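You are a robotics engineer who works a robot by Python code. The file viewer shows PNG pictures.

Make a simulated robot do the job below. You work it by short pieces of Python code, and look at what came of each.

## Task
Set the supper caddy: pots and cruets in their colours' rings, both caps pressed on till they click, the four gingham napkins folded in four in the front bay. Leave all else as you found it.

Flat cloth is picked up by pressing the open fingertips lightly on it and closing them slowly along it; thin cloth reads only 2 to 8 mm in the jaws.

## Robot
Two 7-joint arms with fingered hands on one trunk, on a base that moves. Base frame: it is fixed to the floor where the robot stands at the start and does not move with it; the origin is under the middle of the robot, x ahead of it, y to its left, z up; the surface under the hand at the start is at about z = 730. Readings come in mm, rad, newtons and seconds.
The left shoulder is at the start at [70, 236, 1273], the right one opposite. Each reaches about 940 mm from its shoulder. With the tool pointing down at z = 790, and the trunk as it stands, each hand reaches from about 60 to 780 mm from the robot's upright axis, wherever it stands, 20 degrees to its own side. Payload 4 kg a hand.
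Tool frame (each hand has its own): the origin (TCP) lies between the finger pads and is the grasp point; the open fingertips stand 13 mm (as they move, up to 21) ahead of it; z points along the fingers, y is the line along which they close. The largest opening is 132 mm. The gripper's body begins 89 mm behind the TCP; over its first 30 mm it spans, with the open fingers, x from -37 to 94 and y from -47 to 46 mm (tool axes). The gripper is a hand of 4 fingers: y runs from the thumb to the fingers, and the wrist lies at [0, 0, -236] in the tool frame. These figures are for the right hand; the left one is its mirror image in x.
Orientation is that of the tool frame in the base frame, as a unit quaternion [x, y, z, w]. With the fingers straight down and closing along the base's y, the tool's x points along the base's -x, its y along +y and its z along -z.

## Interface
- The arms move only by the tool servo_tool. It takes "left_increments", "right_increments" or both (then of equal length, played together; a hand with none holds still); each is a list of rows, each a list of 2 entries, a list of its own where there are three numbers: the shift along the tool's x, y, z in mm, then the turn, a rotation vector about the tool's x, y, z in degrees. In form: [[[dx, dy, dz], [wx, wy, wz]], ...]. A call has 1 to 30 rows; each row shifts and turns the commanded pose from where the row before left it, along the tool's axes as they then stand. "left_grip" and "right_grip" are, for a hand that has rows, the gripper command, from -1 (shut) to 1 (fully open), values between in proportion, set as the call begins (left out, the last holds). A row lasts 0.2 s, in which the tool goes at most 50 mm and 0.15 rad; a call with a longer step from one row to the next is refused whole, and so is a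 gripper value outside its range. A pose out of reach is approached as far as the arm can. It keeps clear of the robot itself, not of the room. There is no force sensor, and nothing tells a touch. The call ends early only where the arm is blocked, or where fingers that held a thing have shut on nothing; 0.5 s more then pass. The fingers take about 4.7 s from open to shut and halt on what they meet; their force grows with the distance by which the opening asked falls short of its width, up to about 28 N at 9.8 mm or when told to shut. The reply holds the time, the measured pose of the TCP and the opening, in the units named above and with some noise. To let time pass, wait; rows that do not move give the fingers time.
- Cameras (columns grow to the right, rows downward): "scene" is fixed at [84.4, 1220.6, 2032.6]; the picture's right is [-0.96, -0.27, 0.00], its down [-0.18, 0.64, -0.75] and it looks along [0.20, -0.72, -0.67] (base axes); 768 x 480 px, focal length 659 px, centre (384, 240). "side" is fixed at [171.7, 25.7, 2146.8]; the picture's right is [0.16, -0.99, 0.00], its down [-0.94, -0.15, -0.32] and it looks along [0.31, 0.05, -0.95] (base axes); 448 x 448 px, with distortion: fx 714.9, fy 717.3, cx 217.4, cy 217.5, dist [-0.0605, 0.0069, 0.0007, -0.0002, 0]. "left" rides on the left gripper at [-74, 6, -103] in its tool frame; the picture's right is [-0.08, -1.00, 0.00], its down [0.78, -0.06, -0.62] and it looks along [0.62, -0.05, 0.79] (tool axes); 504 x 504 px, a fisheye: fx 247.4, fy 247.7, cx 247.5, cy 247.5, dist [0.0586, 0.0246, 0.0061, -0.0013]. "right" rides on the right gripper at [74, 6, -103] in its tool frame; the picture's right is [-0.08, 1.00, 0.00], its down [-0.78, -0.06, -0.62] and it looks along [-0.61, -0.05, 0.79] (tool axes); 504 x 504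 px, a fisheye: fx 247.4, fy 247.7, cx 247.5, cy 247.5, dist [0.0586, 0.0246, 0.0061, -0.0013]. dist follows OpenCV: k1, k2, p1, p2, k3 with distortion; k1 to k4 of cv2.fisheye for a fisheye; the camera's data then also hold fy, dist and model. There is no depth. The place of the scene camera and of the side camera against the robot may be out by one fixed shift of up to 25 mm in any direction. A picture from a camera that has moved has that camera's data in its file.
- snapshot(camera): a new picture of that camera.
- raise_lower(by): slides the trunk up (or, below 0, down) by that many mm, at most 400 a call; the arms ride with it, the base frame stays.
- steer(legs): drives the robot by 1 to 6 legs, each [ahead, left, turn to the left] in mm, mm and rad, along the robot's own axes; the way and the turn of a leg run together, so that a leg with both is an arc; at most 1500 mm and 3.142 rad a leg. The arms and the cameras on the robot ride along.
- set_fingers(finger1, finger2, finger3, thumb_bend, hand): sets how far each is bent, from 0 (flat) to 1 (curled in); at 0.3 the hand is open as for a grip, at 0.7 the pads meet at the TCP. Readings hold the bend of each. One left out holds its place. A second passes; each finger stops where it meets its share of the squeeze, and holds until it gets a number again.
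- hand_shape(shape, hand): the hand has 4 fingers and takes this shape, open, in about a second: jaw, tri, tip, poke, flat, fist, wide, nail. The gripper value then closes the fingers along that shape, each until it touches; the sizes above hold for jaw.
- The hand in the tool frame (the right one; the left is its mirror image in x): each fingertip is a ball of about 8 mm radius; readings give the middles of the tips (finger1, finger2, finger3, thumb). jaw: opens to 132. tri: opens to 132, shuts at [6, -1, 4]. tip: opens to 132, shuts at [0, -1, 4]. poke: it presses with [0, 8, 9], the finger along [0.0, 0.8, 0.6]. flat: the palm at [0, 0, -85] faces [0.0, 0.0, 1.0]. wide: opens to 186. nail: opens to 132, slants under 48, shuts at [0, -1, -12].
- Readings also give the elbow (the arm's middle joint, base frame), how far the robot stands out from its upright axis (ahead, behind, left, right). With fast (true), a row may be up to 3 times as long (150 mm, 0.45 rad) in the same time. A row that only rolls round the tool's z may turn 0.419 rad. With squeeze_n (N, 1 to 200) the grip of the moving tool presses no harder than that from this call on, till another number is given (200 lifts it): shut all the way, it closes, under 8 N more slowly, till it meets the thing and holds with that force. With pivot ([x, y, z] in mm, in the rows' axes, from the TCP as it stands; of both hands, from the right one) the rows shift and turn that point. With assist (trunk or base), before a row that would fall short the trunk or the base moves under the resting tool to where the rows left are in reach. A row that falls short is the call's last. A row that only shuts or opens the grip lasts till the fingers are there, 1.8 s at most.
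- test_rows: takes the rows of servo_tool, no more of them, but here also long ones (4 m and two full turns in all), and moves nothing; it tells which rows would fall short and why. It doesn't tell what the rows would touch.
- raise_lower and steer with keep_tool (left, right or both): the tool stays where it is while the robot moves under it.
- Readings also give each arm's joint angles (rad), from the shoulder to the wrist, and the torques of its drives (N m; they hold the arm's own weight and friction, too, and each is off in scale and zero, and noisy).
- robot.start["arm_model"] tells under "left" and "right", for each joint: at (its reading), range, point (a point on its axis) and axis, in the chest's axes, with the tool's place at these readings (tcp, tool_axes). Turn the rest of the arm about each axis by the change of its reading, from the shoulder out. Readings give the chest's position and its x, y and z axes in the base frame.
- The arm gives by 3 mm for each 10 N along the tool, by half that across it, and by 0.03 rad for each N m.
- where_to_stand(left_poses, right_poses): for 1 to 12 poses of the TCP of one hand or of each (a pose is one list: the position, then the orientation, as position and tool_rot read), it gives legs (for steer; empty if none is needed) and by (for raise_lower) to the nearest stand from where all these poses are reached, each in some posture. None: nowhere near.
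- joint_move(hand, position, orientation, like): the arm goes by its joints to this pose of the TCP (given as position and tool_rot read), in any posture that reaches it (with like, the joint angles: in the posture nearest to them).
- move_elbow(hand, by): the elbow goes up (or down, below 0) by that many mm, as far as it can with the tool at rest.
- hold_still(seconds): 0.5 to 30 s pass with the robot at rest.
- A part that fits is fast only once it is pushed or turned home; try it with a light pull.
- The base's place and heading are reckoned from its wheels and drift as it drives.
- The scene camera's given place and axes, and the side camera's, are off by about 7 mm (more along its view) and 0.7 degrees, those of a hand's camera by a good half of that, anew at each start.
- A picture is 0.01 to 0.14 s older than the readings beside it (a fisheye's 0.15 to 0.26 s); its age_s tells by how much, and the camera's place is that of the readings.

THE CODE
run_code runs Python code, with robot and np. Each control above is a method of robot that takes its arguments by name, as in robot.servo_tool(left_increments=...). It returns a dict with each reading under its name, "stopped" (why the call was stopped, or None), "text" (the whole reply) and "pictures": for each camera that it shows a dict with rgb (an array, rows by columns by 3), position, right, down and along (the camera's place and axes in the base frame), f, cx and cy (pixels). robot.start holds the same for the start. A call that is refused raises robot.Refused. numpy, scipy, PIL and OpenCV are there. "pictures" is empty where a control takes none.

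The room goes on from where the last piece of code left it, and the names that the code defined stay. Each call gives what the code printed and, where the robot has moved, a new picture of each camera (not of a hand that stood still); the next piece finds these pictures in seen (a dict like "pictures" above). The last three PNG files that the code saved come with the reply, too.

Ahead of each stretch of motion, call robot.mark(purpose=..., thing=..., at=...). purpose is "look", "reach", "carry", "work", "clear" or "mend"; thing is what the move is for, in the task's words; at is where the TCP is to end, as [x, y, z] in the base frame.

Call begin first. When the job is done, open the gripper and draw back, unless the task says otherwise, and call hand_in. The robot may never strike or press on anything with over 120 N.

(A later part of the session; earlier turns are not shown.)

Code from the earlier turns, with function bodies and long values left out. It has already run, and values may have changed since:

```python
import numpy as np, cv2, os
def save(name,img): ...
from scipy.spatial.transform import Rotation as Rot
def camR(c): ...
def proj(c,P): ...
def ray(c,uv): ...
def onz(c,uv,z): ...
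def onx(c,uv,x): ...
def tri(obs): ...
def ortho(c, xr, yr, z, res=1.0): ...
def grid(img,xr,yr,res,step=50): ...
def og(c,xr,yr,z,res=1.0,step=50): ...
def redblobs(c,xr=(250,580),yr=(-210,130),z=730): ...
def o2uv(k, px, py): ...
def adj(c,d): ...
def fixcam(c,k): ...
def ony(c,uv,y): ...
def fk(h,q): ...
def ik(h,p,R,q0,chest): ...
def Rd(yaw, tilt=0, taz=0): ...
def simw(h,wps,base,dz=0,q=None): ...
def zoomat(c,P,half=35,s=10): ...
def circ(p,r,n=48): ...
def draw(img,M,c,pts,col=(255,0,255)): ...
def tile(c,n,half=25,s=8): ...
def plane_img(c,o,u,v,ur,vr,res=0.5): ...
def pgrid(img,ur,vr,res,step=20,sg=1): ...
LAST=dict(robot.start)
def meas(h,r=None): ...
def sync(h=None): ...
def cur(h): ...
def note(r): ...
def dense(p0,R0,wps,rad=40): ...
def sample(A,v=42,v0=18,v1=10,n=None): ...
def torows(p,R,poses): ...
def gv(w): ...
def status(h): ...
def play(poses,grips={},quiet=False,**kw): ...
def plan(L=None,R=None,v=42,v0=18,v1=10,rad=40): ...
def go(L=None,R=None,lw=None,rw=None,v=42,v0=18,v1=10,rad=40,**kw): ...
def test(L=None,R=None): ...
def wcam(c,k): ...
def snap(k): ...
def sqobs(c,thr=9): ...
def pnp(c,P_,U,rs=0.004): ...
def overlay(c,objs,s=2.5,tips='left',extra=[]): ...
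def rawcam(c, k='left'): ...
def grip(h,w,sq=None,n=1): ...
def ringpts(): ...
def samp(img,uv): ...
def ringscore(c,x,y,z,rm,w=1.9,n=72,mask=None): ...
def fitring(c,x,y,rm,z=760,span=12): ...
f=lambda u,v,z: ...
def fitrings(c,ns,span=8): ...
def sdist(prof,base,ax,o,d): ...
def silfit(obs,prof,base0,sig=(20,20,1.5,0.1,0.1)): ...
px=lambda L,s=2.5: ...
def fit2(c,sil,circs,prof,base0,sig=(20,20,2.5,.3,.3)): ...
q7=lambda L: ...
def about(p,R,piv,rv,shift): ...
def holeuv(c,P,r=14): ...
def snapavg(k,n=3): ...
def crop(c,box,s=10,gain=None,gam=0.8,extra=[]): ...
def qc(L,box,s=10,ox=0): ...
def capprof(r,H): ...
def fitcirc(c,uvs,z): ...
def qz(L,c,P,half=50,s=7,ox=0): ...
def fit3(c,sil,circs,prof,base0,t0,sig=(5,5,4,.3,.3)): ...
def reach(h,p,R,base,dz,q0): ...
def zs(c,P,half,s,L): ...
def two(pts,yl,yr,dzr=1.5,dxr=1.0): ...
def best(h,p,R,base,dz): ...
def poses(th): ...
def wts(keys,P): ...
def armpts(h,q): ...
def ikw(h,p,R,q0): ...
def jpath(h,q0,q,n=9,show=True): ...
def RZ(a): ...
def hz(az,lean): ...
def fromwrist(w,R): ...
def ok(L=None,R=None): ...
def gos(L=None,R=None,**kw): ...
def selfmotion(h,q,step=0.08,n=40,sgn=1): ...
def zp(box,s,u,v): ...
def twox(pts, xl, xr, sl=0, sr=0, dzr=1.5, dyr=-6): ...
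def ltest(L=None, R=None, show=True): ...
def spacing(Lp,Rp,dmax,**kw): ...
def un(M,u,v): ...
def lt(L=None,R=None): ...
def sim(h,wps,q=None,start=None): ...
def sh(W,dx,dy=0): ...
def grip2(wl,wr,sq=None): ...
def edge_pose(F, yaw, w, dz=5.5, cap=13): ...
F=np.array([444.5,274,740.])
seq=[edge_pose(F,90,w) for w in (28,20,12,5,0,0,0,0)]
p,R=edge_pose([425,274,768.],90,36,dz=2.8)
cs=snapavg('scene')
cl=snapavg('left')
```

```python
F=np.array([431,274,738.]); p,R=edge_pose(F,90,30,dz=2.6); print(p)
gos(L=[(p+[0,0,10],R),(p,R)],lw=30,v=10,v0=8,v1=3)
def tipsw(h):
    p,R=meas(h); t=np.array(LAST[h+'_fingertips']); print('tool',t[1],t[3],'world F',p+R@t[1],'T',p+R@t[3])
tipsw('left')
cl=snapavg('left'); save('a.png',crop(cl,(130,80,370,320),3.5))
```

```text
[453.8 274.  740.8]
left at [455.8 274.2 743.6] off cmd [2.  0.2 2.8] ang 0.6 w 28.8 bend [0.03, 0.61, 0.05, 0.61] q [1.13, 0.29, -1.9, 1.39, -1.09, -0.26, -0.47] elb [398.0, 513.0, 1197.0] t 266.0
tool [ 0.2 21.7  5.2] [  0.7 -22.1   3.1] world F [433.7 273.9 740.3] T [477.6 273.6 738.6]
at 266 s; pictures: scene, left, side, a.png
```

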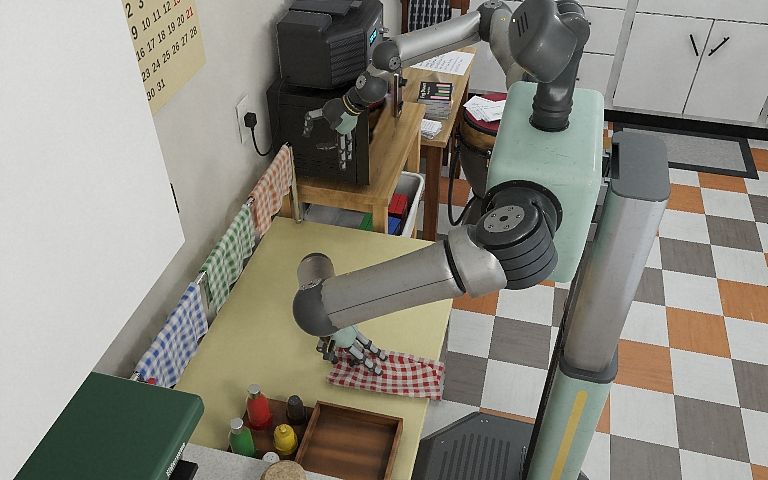

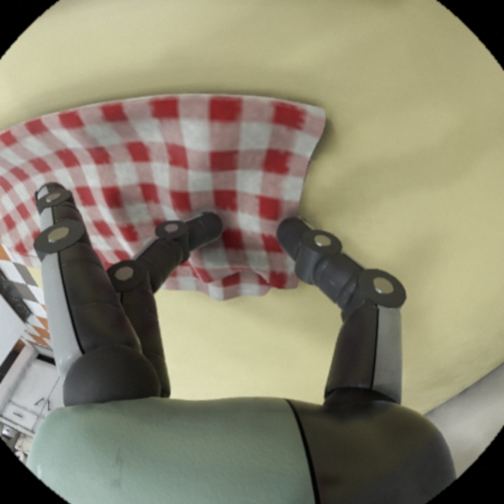

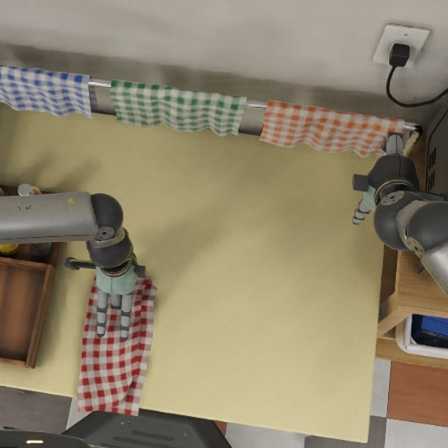

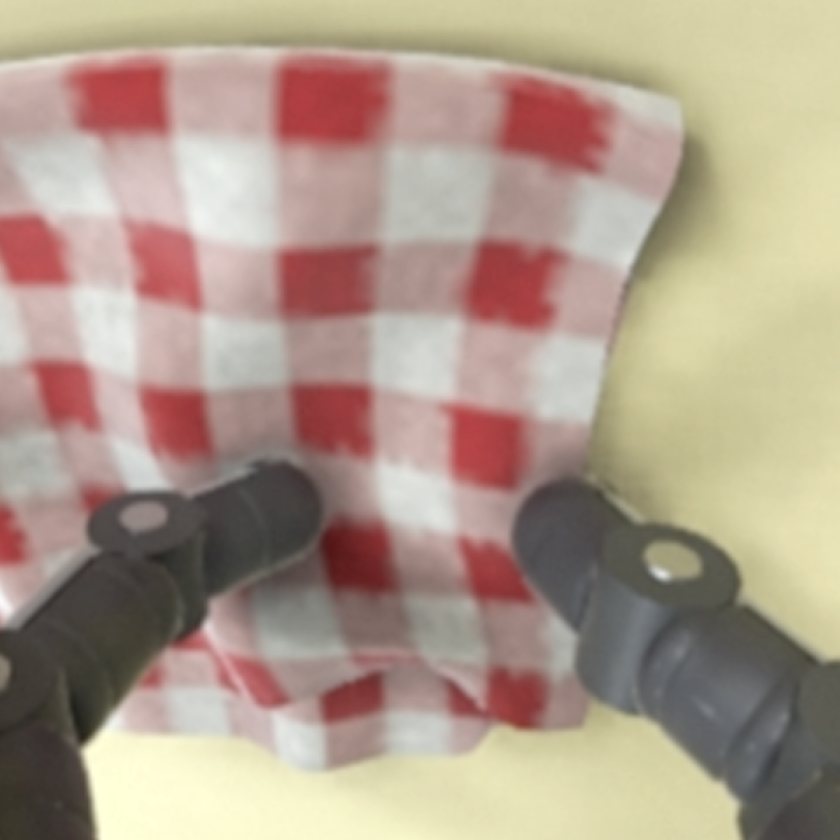

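```python
F=np.array([438,274,738.]); p,R=edge_pose(F,90,35,dz=3.0); print(p)
p0,R0=cur('left')
play({'left':[(p0+[1,0,6],R0),((p0+p)/2+[0,0,9],R),(p+[0,0,8],R),(p+[0,0,4],R),(p,R)]},{'left':gv(35)})
tipsw('left')
cl=snapavg('left'); save('a.png',crop(cl,(130,80,370,320),3.5))
```

```text
[463.2 274.  740.6]
left at [465.3 274.2 743.5] off cmd [2.1 0.2 2.9] ang 0.5 w 34.4 bend [0.03, 0.6, 0.04, 0.6] q [1.13, 0.28, -1.9, 1.36, -1.09, -0.25, -0.49] elb [399.0, 509.0, 1198.0] t 267.3
tool [-0.1 25.1  5.1] [  0.4 -26.9   2.7] world F [439.9 274.2 740.6] T [491.9 273.9 738.5]
at 267 s; pictures: scene, left, side, a.png
```

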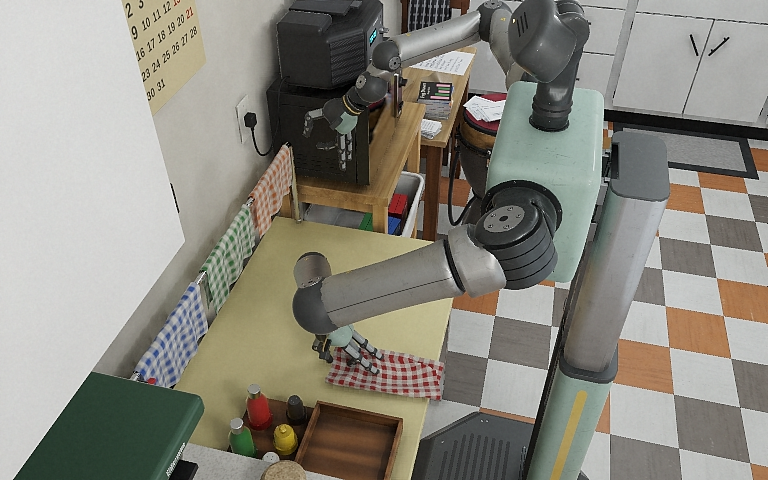

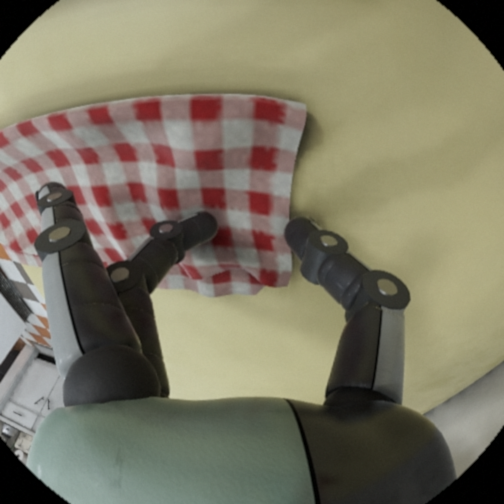

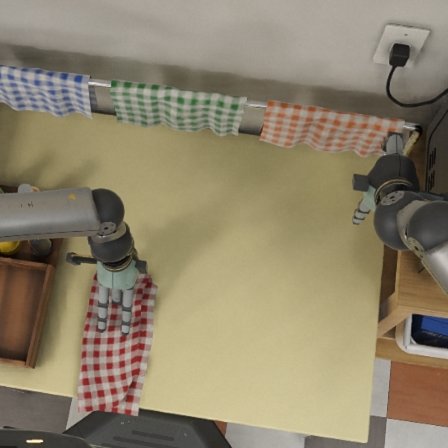

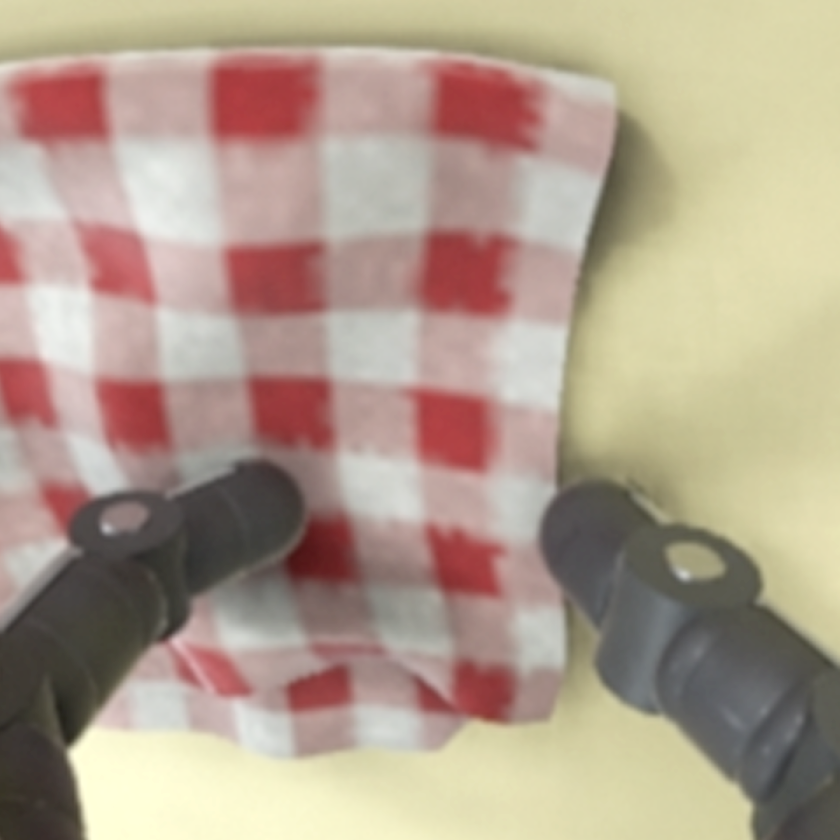

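```python
robot.mark(purpose='work',thing='red napkin',at=[447,274,744])
F=np.array([438,274,738.])
seq=[edge_pose(F,90,w,dz=2.7,cap=11) for w in (28,20,12,5,0,0,0,0)]
play({'left':seq},{'left':-1.0},squeeze_n=20)
tipsw('left')
cl=snapavg('left'); save('a.png',crop(cl,(130,80,370,320),3.5))
```

```text
left at [449.5 273.2 743.6] off cmd [ 2.7 -0.8  2.2] ang 0.4 w 0.0 bend [0.04, 0.71, 0.04, 0.7] q [1.12, 0.26, -1.88, 1.31, -1.13, -0.15, -0.52] elb [399.0, 503.0, 1195.0] t 269.4
tool [0.8 3.8 7.2] [-0.4 -8.7  3.7] world F [444.4 272.4 737.2] T [457.4 273.6 738.4]
at 269 s; pictures: scene, left, side, a.png
```

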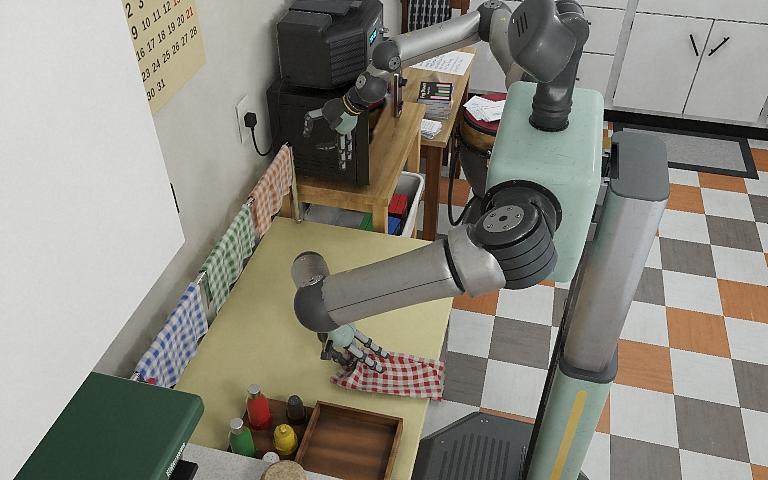

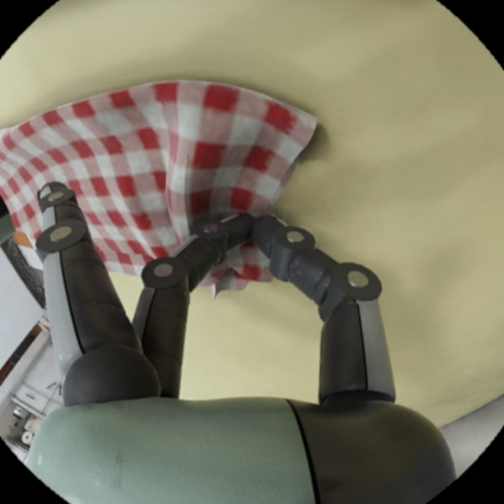

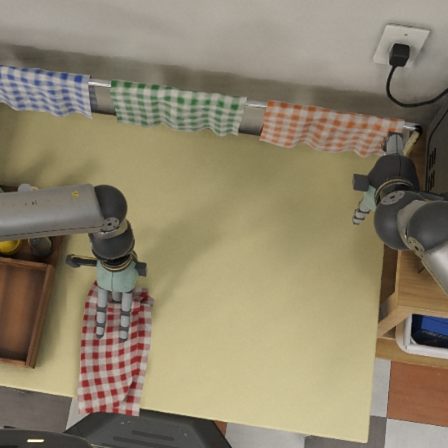

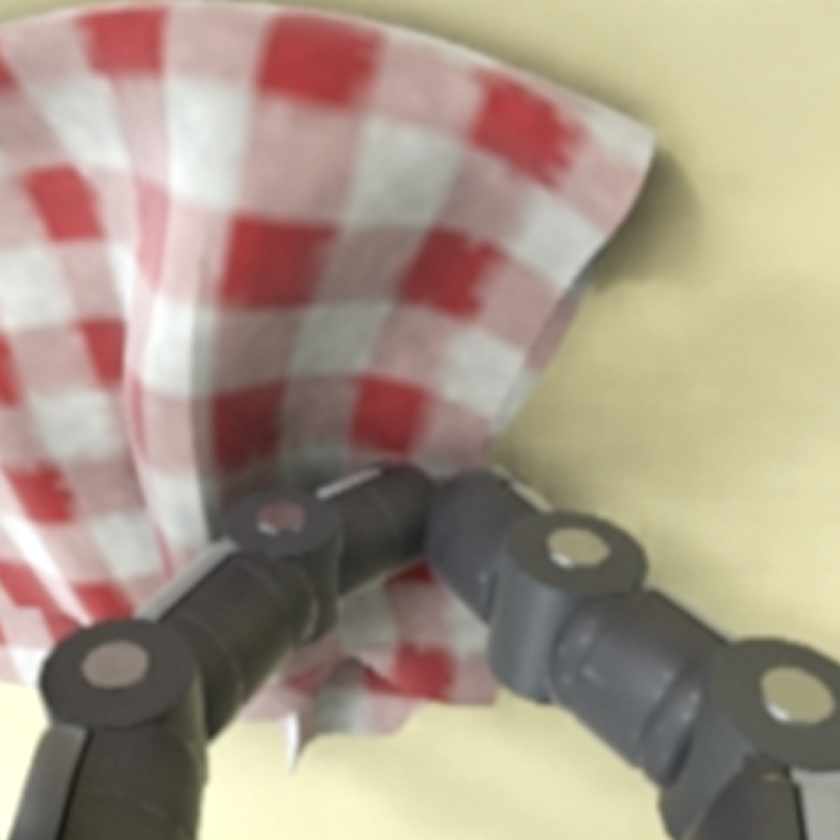

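```python
robot.mark(purpose='mend',thing='red napkin',at=[464,274,742])
F=np.array([438,274,734.2]); p,R=edge_pose(F,90,35,dz=0.0); print(p)
p0,R0=cur('left')
play({'left':[(p0+[1,0,8],R0),(p0+[5,0,16],R),(p+[-5,0,24],R),(p+[0,0,24],R),(p+[0,0,22],R),(p+[0,0,15],R),(p+[0,0,8],R),(p+[0,0,4],R),(p,R)]},{'left':gv(35)})
tipsw('left'); print(np.degrees(Rot.from_matrix(meas('left')[1]@R.T).as_rotvec()),LAST['left_joint torques'])
cl=snapavg('left'); save('a.png',crop(cl,(130,80,370,320),3.5))
```

```text
[463.  274.  738.3]
Traceback (most recent call last):
  File "code139", line 5, in <module>
    play({'left':[(p0+[1,0,8],R0),(p0+[5,0,16],R),(p+[-5,0,24],R),(p+[0,0,24],R),(p+[0,0,22],R),(p+[0,0,15],R),(p+[0,0,8],R),(p+[0,0,4],R),(p,R)]},{'left':gv(35)})
    ~~~~^^^^^^^^^^^^^^^^^^^^^^^^^^^^^^^^^^^^^^^^^^^^^^^^^^^^^^^^^^^^^^^^^^^^^^^^^^^^^^^^^^^^^^^^^^^^^^^^^^^^^^^^^^^^^^^^^^^^^^^^^^^^^^^^^^^^^^^^^^^^^^^^^^^^^^^^^^^
  File "code10", line 64, in play
    r=note(robot.servo_tool(**args))
           ~~~~~~~~~~~~~~~~^^^^^^^^
Refused: row 2 steps farther than a row can; nothing moved
at 269 s; pictures: scene, side
```

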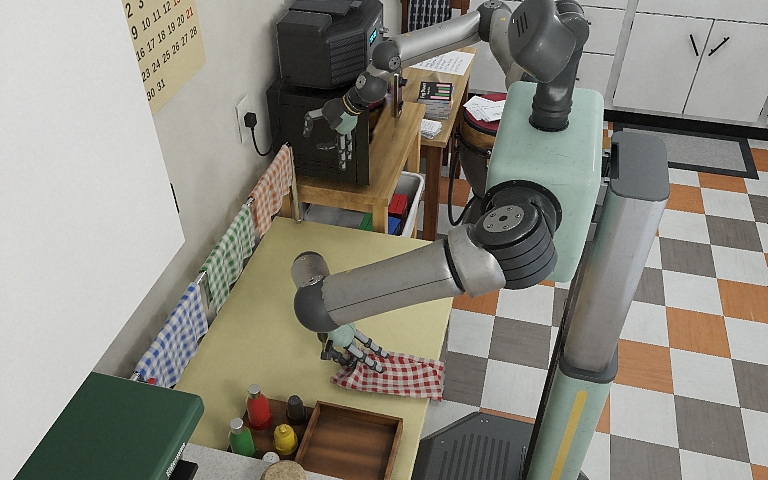

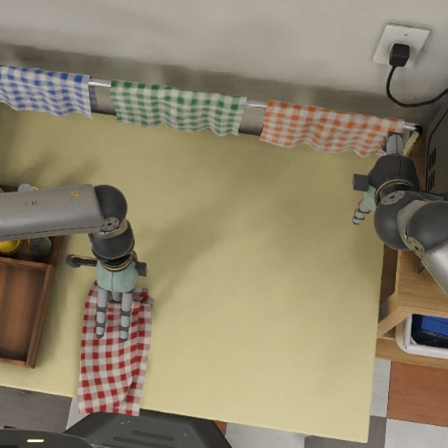

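```python
def mixR(R0,R1,t): return Rot.from_rotvec(Rot.from_matrix(R1@R0.T).as_rotvec()*t).as_matrix()@R0
play({'left':[(p0+[1,0,8],R0),(p0+[5,0,16],mixR(R0,R,.35)),(p+[-5,0,24],mixR(R0,R,.7)),(p+[0,0,24],R),(p+[0,0,22],R),(p+[0,0,15],R),(p+[0,0,8],R),(p+[0,0,4],R),(p,R)]},{'left':gv(35)})
tipsw('left'); print(np.degrees(Rot.from_matrix(meas('left')[1]@R.T).as_rotvec()),LAST['left_joint torques'])
cl=snapavg('left'); save('a.png',crop(cl,(130,80,370,320),3.5))
```

```text
left at [464.4 273.9 741.8] off cmd [ 1.4 -0.1  3.5] ang 0.3 w 34.8 bend [0.02, 0.59, 0.01, 0.59] q [1.12, 0.3, -1.9, 1.41, -1.05, -0.32, -0.48] elb [396.0, 517.0, 1195.0] t 271.6
tool [ 0.2 25.   5.3] [  0.1 -26.    3.2] world F [439.2 273.8 737.4] T [490.3 273.7 737.7]
[-0.2 -0.2 -0.2] [13.96, -1.08, 3.61, 1.0, 0.18, 0.26, 0.04]
at 272 s; pictures: scene, left, side, a.png
```

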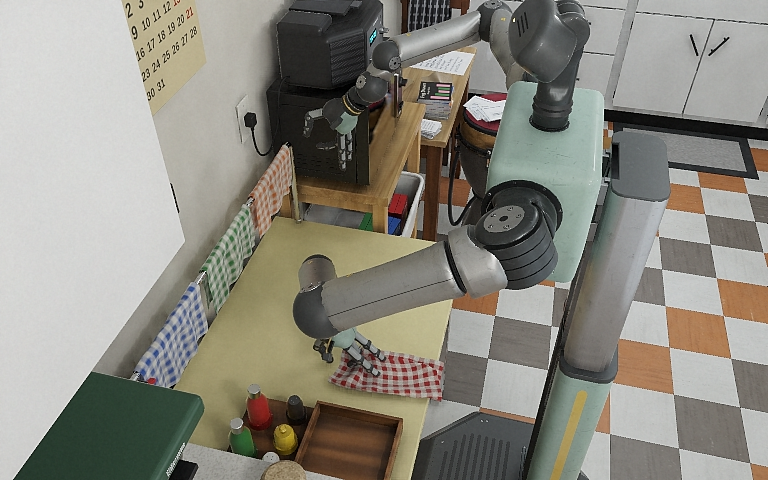

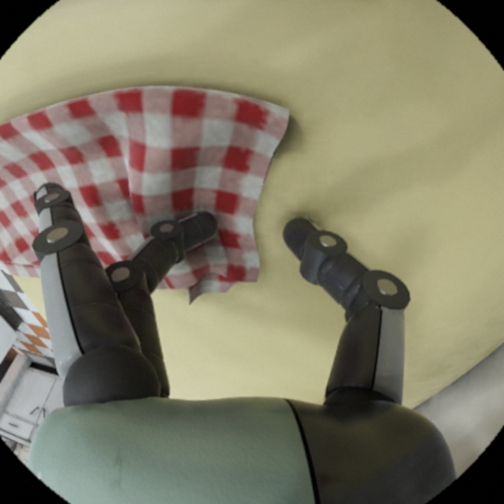

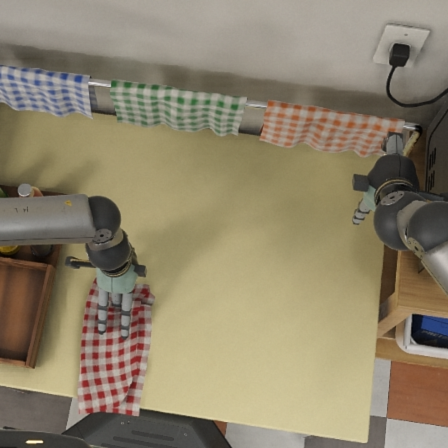

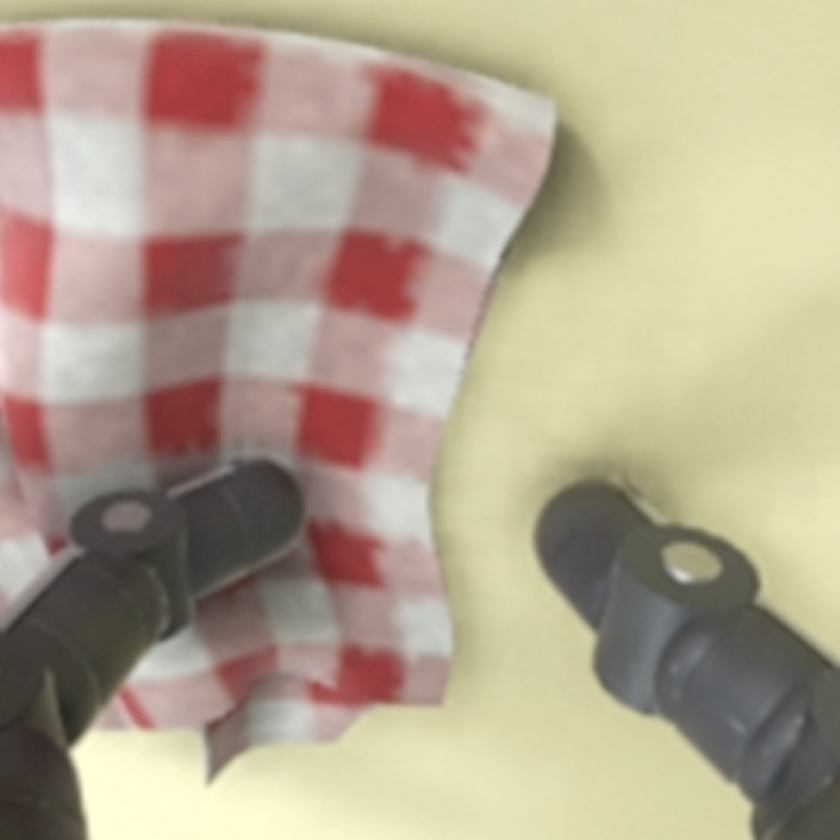

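```python
F=np.array([425,274,734.2]); p,R=edge_pose(F,90,44,dz=0.0); print(p)
p0,R0=cur('left')
play({'left':[(p0+[0,0,10],R0),(p0+[-2,0,20],R),(p+[0,0,26],R),(p+[0,0,22],R),(p+[0,0,15],R),(p+[0,0,8],R),(p+[0,0,4],R),(p,R)]},{'left':gv(44)})
tipsw('left'); print(np.degrees(Rot.from_matrix(meas('left')[1]@R.T).as_rotvec()),LAST['left_joint torques'])
cl=snapavg('left'); save('a.png',crop(cl,(130,80,370,320),3.5)); save('b.png',og(cl,(360,520),(170,370),731,0.22,step=20))
```

```text
[454.3 274.  738.3]
left at [455.8 274.1 741.5] off cmd [1.5 0.1 3.2] ang 0.3 w 44.0 bend [0.02, 0.57, 0.01, 0.57] q [1.11, 0.31, -1.9, 1.44, -1.06, -0.35, -0.46] elb [394.0, 521.0, 1193.0] t 273.7
tool [ 0.  30.1  5.5] [ -0.9 -31.1   3. ] world F [425.6 274.1 736.8] T [486.8 275.  737.7]
[-0.1 -0.3  0. ] [13.92, -0.66, 4.76, 0.67, 0.2, 0.37, -0.01]
at 274 s; pictures: scene, left, side, a.png, b.png
```

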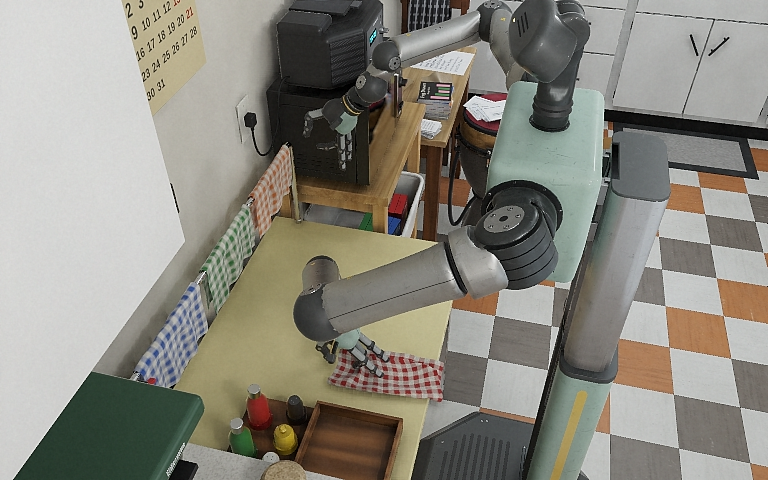

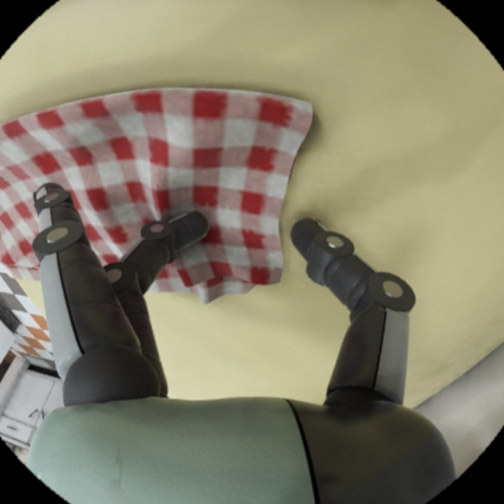

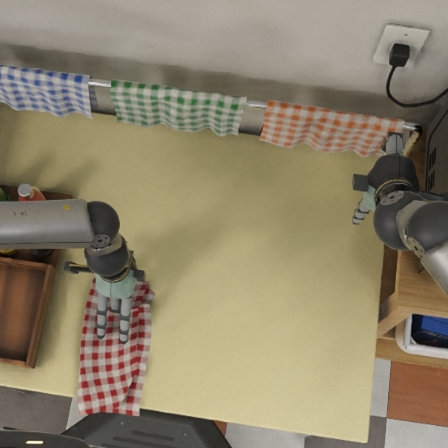

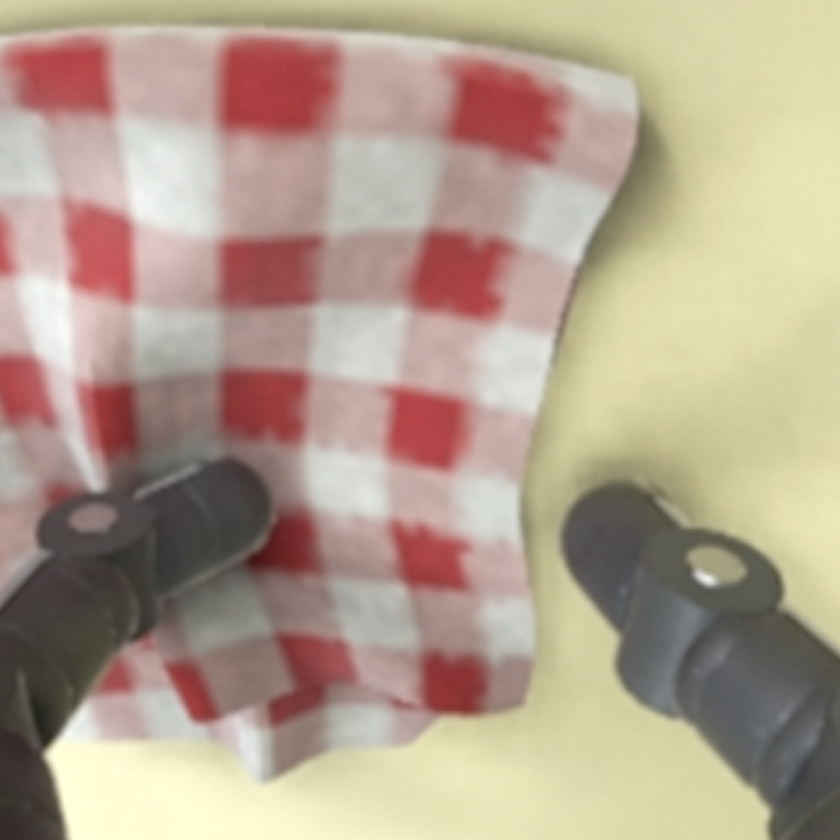

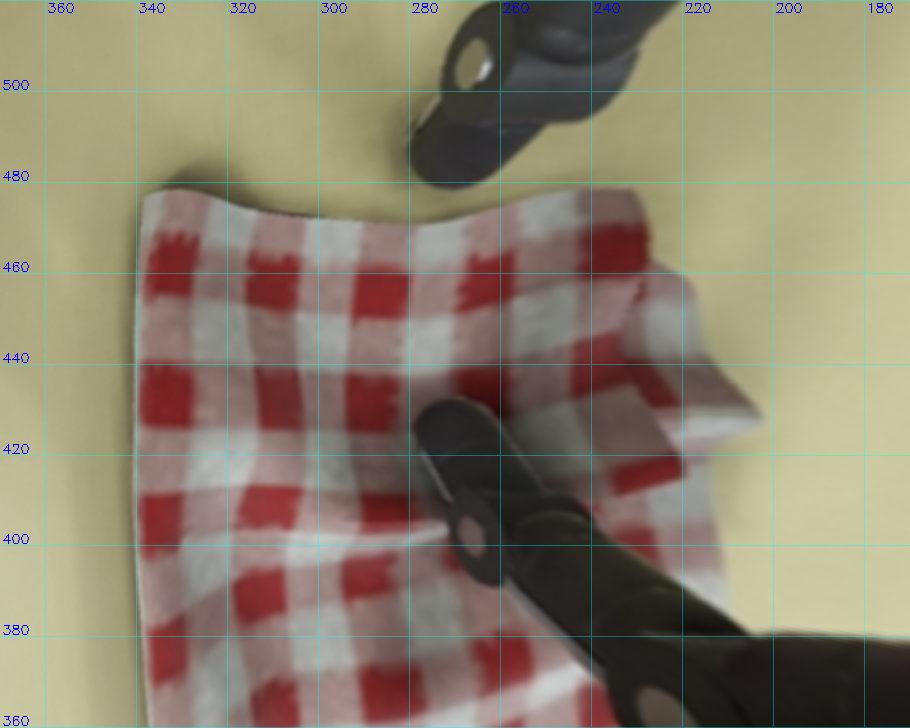

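```python
F=np.array([425,274,732.8]); p,R=edge_pose(F,90,44,dz=-1.6); print(p)
play({'left':[(p,R)]})
tipsw('left'); print(np.degrees(Rot.from_matrix(meas('left')[1]@R.T).as_rotvec()),LAST['left_joint torques'])
```

```text
[454.2 274.  737.6]
left at [454.2 273.7 741.1] off cmd [ 0.  -0.3  3.5] ang 0.2 w 45.2 bend [0.02, 0.57, 0.01, 0.56] q [1.11, 0.32, -1.9, 1.46, -1.04, -0.38, -0.46] elb [393.0, 523.0, 1193.0] t 274.2
tool [ 0.  29.9  4.4] [ -0.3 -32.4   2.5] world F [424.3 273.7 737. ] T [486.6 274.  738.3]
[-0.1  0.2  0. ] [14.82, -1.76, 4.51, 0.52, 0.76, 0.12, 0.04]
at 274 s; pictures: scene, side
```

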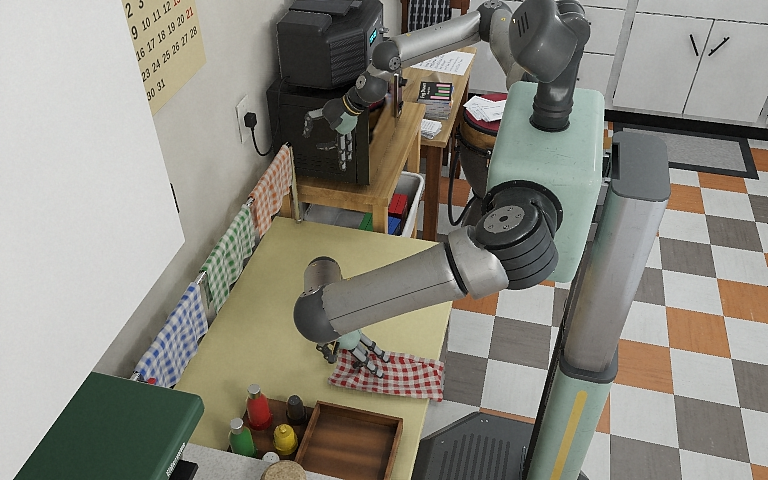

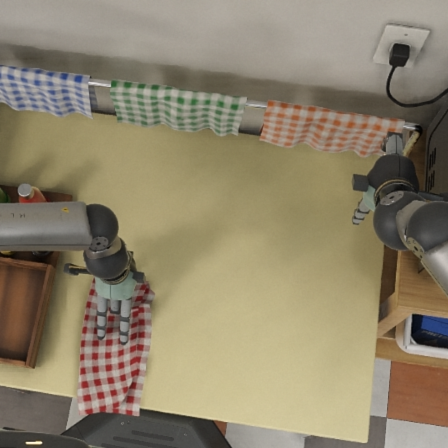

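```python
robot.mark(purpose='work',thing='red napkin',at=[433,274,742])
R=Rd(90,1.1,180)
seq=[(np.array([x,274,737.8]),R) for x in (451,447,443,439,435.5,433,433,433,433)]
play({'left':seq},{'left':-1.0},squeeze_n=20)
tipsw('left')
cl=snapavg('left'); save('a.png',crop(cl,(130,80,370,320),3.5))
```

```text
left at [436.1 272.6 742. ] off cmd [ 3.1 -1.4  4.2] ang 0.7 w 2.4 bend [0.03, 0.72, 0.01, 0.66] q [1.1, 0.34, -1.9, 1.53, -1.05, -0.42, -0.42] elb [390.0, 529.0, 1190.0] t 276.5
tool [0.4 1.4 4.7] [ -0.4 -17.4   4.2] world F [434.7 272.2 737.3] T [453.5 273.  737.7]
at 277 s; pictures: scene, left, side, a.png
```

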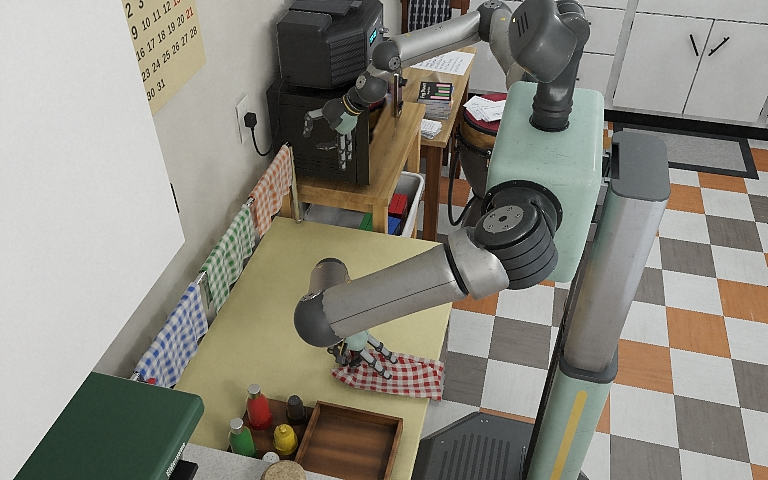

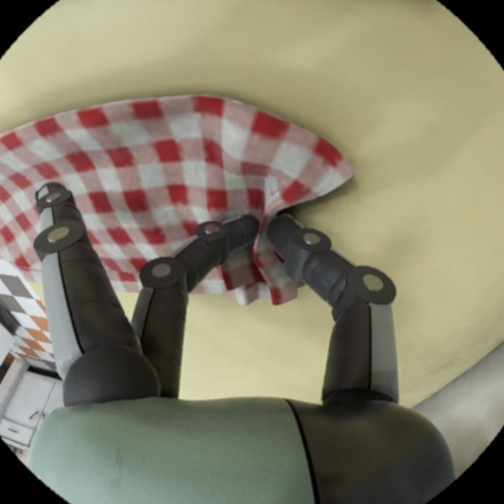

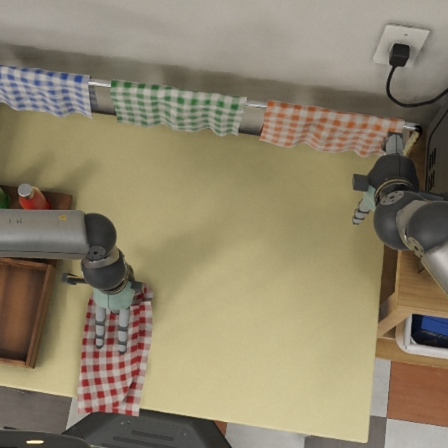

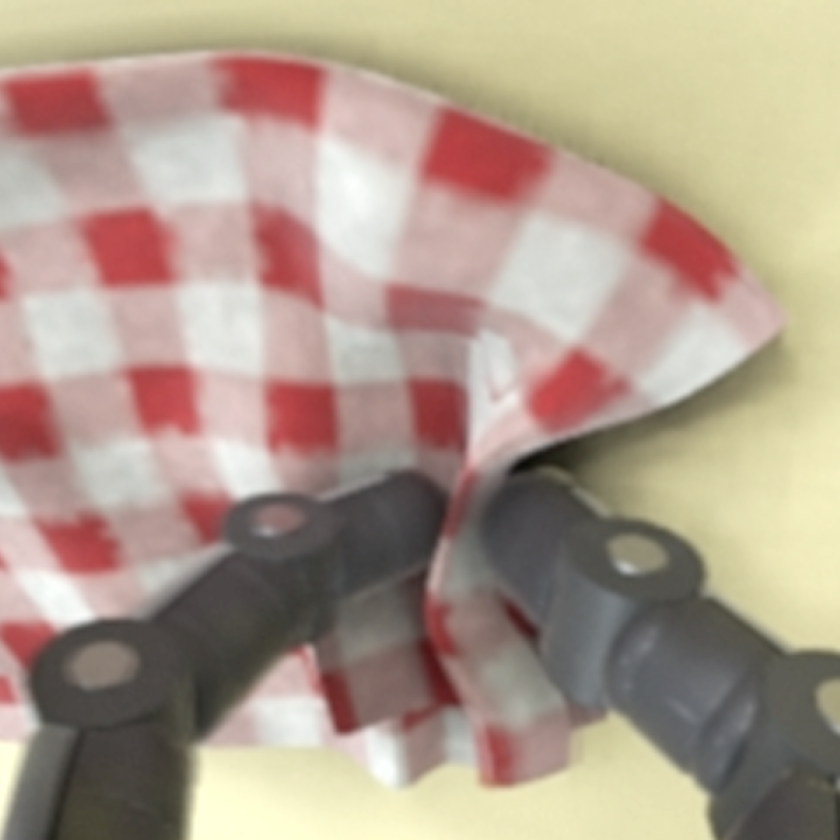

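```python
robot.mark(purpose='carry',thing='red napkin',at=[368,385,800])
gos(L=[((436,272,805),Rd(92,2,180))],v=20,v0=8,v1=8)
tipsw('left')
cl=snapavg('left'); cs=snapavg('scene'); cr=snapavg('right'); cd=snapavg('side')
save('a.png',crop(cl,(130,80,370,320),3.5)); save('b.png',zoomat(cs,[410,270,760],55,8)[0]); save('c.png',zoomat(cr,[420,270,760],40,10)[0])
```

```text
left at [436.3 272.5 804. ] off cmd [ 0.3  0.5 -1. ] ang 0.3 w 0.0 bend [0.18, 0.73, 0.27, 0.66] q [1.19, 0.37, -1.85, 1.67, -1.2, -0.36, -0.26] elb [402.0, 540.0, 1222.0] t 279.0
tool [0.1 1.3 5. ] [  0.3 -16.2   4.3] world F [434.8 272.4 799. ] T [452.4 272.7 799.2]
at 279 s; pictures: scene, left, side, a.png, b.png, c.png
```

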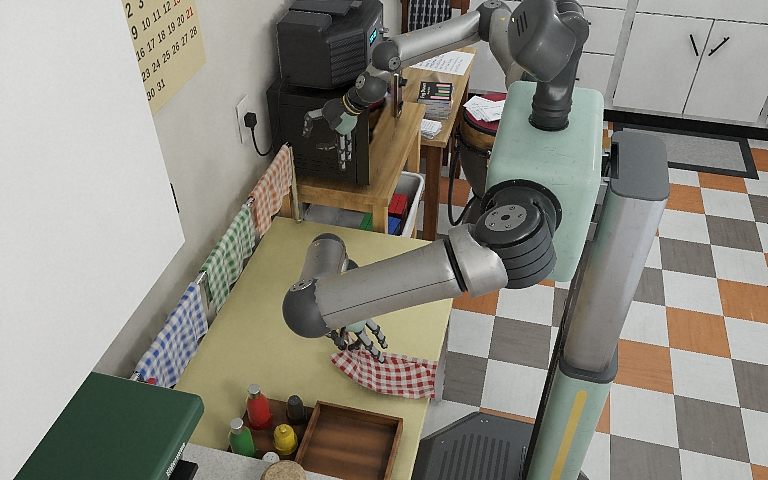

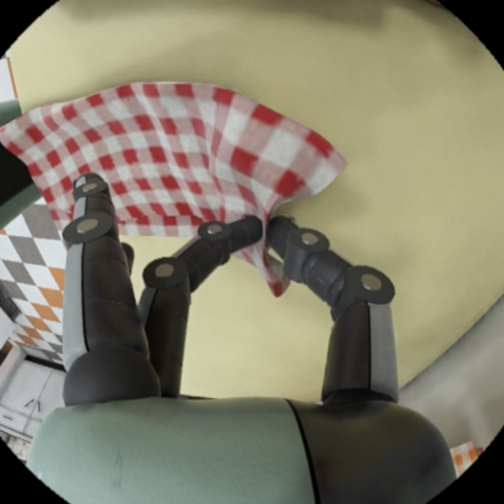

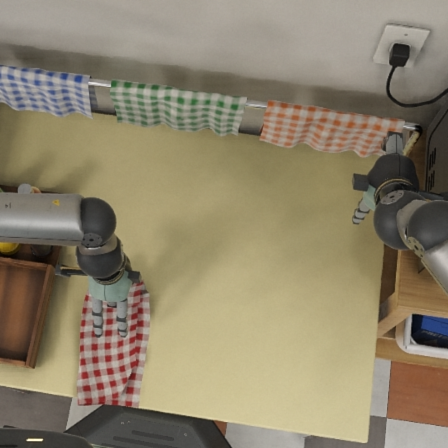

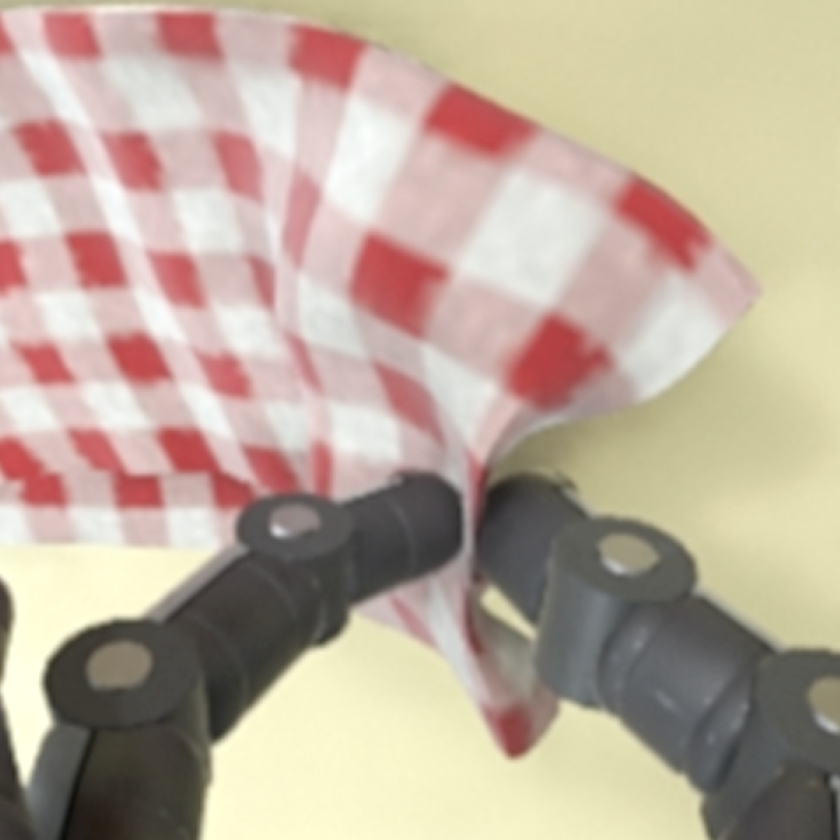

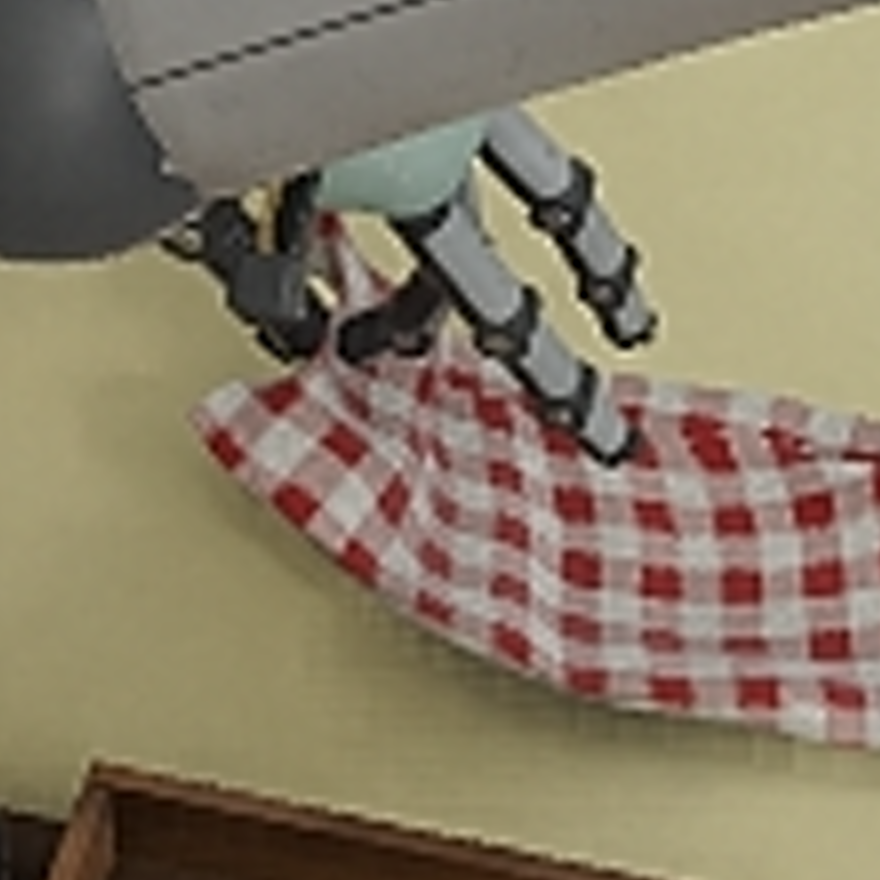

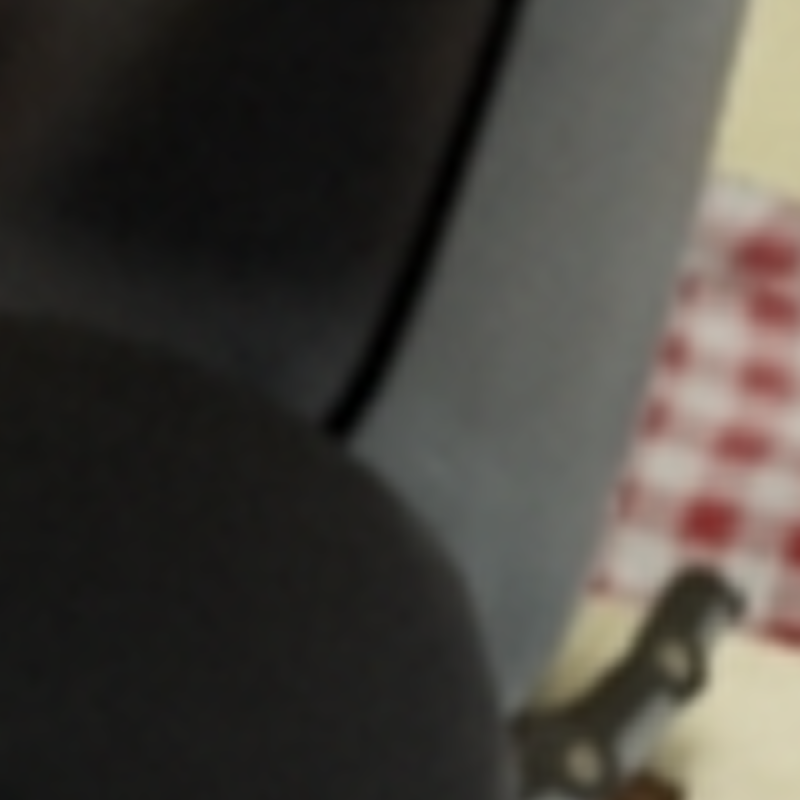

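```python
cd=snapavg('side',6); cs=snapavg('scene',6)
save('a.png',crop(cd,(110,260,170,340),12)); save('b.png',crop(cs,(325,325,405,385),12)); save('c.png',crop(cl,(100,190,320,320),5))
for P_ in ([455,215,729],[400,210,729],[440,225,800]): print(P_,proj(cd,P_),proj(cs,P_),proj(cl,P_))
```

```text
[455, 215, 729] [[152.5 293.6]] [[350.  347.2]] [[265.8 241.4]]
[400, 210, 729] [[149.5 320.9]] [[371.3 350.2]] [[204.5 239.6]]
[440, 225, 800] [[142.7 292.4]] [[353.5 332.9]] [[247.7 291.7]]
at 279 s; pictures: a.png, b.png, c.png
```

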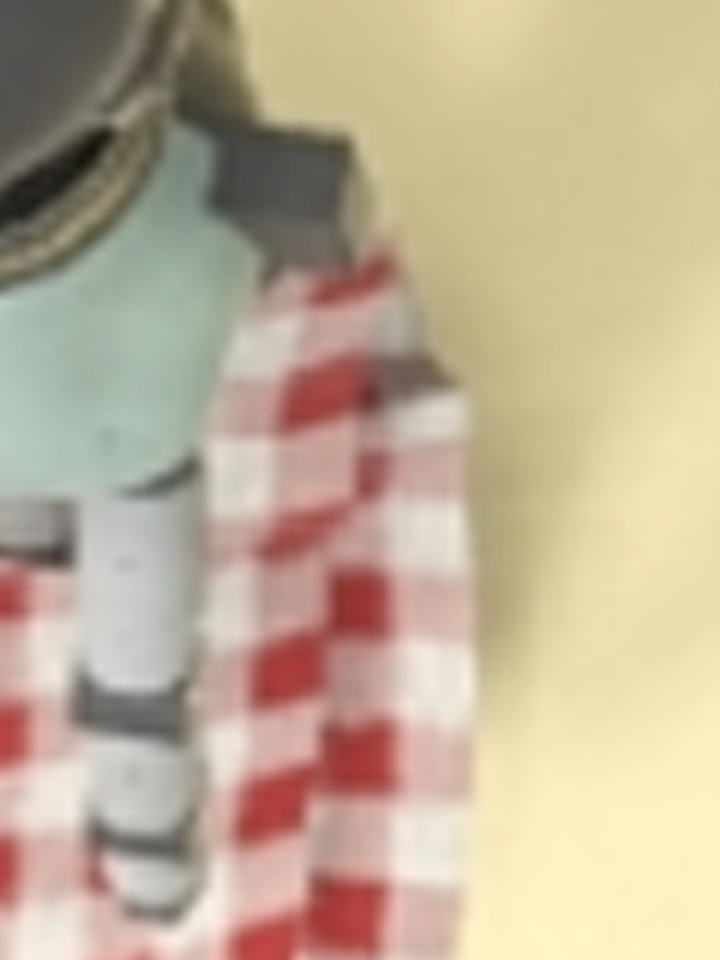

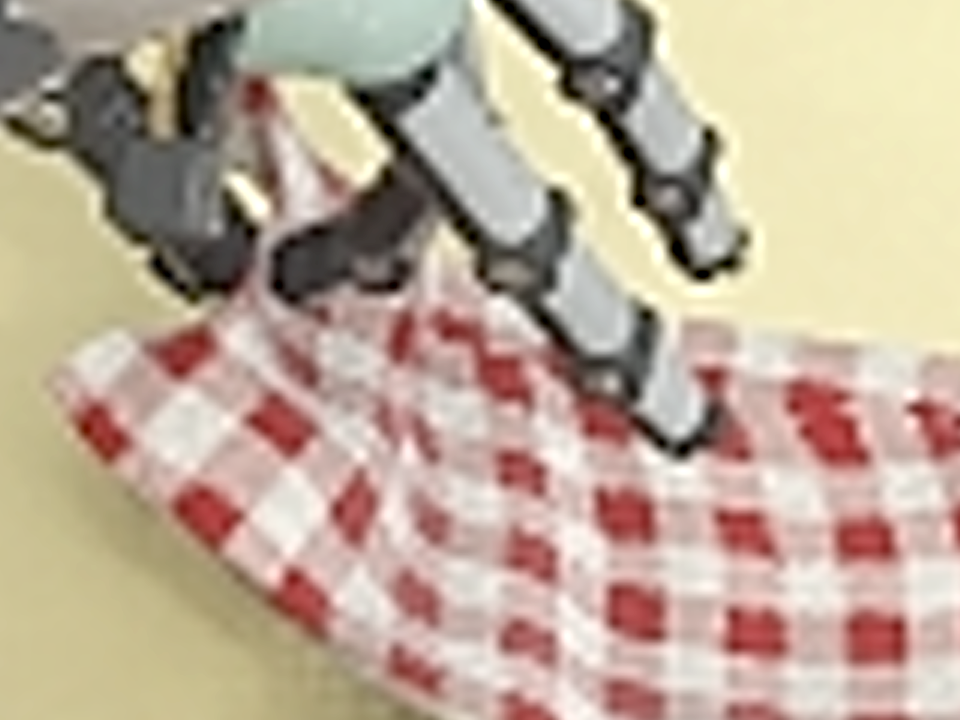

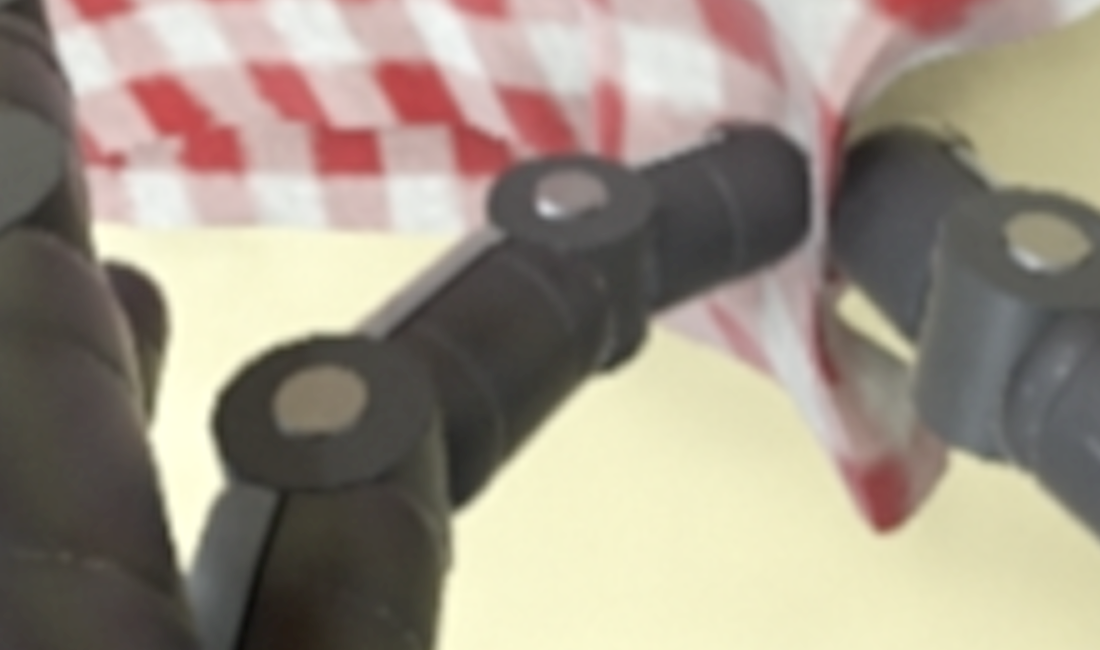

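```python
robot.mark(purpose='mend',thing='red napkin',at=[278,272,744])
Rp=[((450,-80,970),Rd(55,20,10)),((295,180,840),Rd(10,5,90)),((278,272,788),Rd(0))]
gos(R=Rp,rw=32)
tipsw('right')
cr=snapavg('right'); cs=snapavg('scene')
save('a.png',og(cr,(200,380),(170,370),732,0.22,step=20))
```

```text
right at [279.1 272.5 787.4] off cmd [ 1.1  0.5 -0.6] ang 0.4 w 33.2 bend [0.01, 0.6, 0.01, 0.6] q [1.08, -0.09, -1.99, 1.7, -1.27, -0.53, 1.81] elb [391.0, 34.0, 1180.0] t 283.9
tool [-0.4 24.1  5.1] [  0.4 -26.    3.8] world F [279.3 296.6 782.2] T [278.8 246.5 783.7]
at 284 s; pictures: scene, right, side, a.png
```

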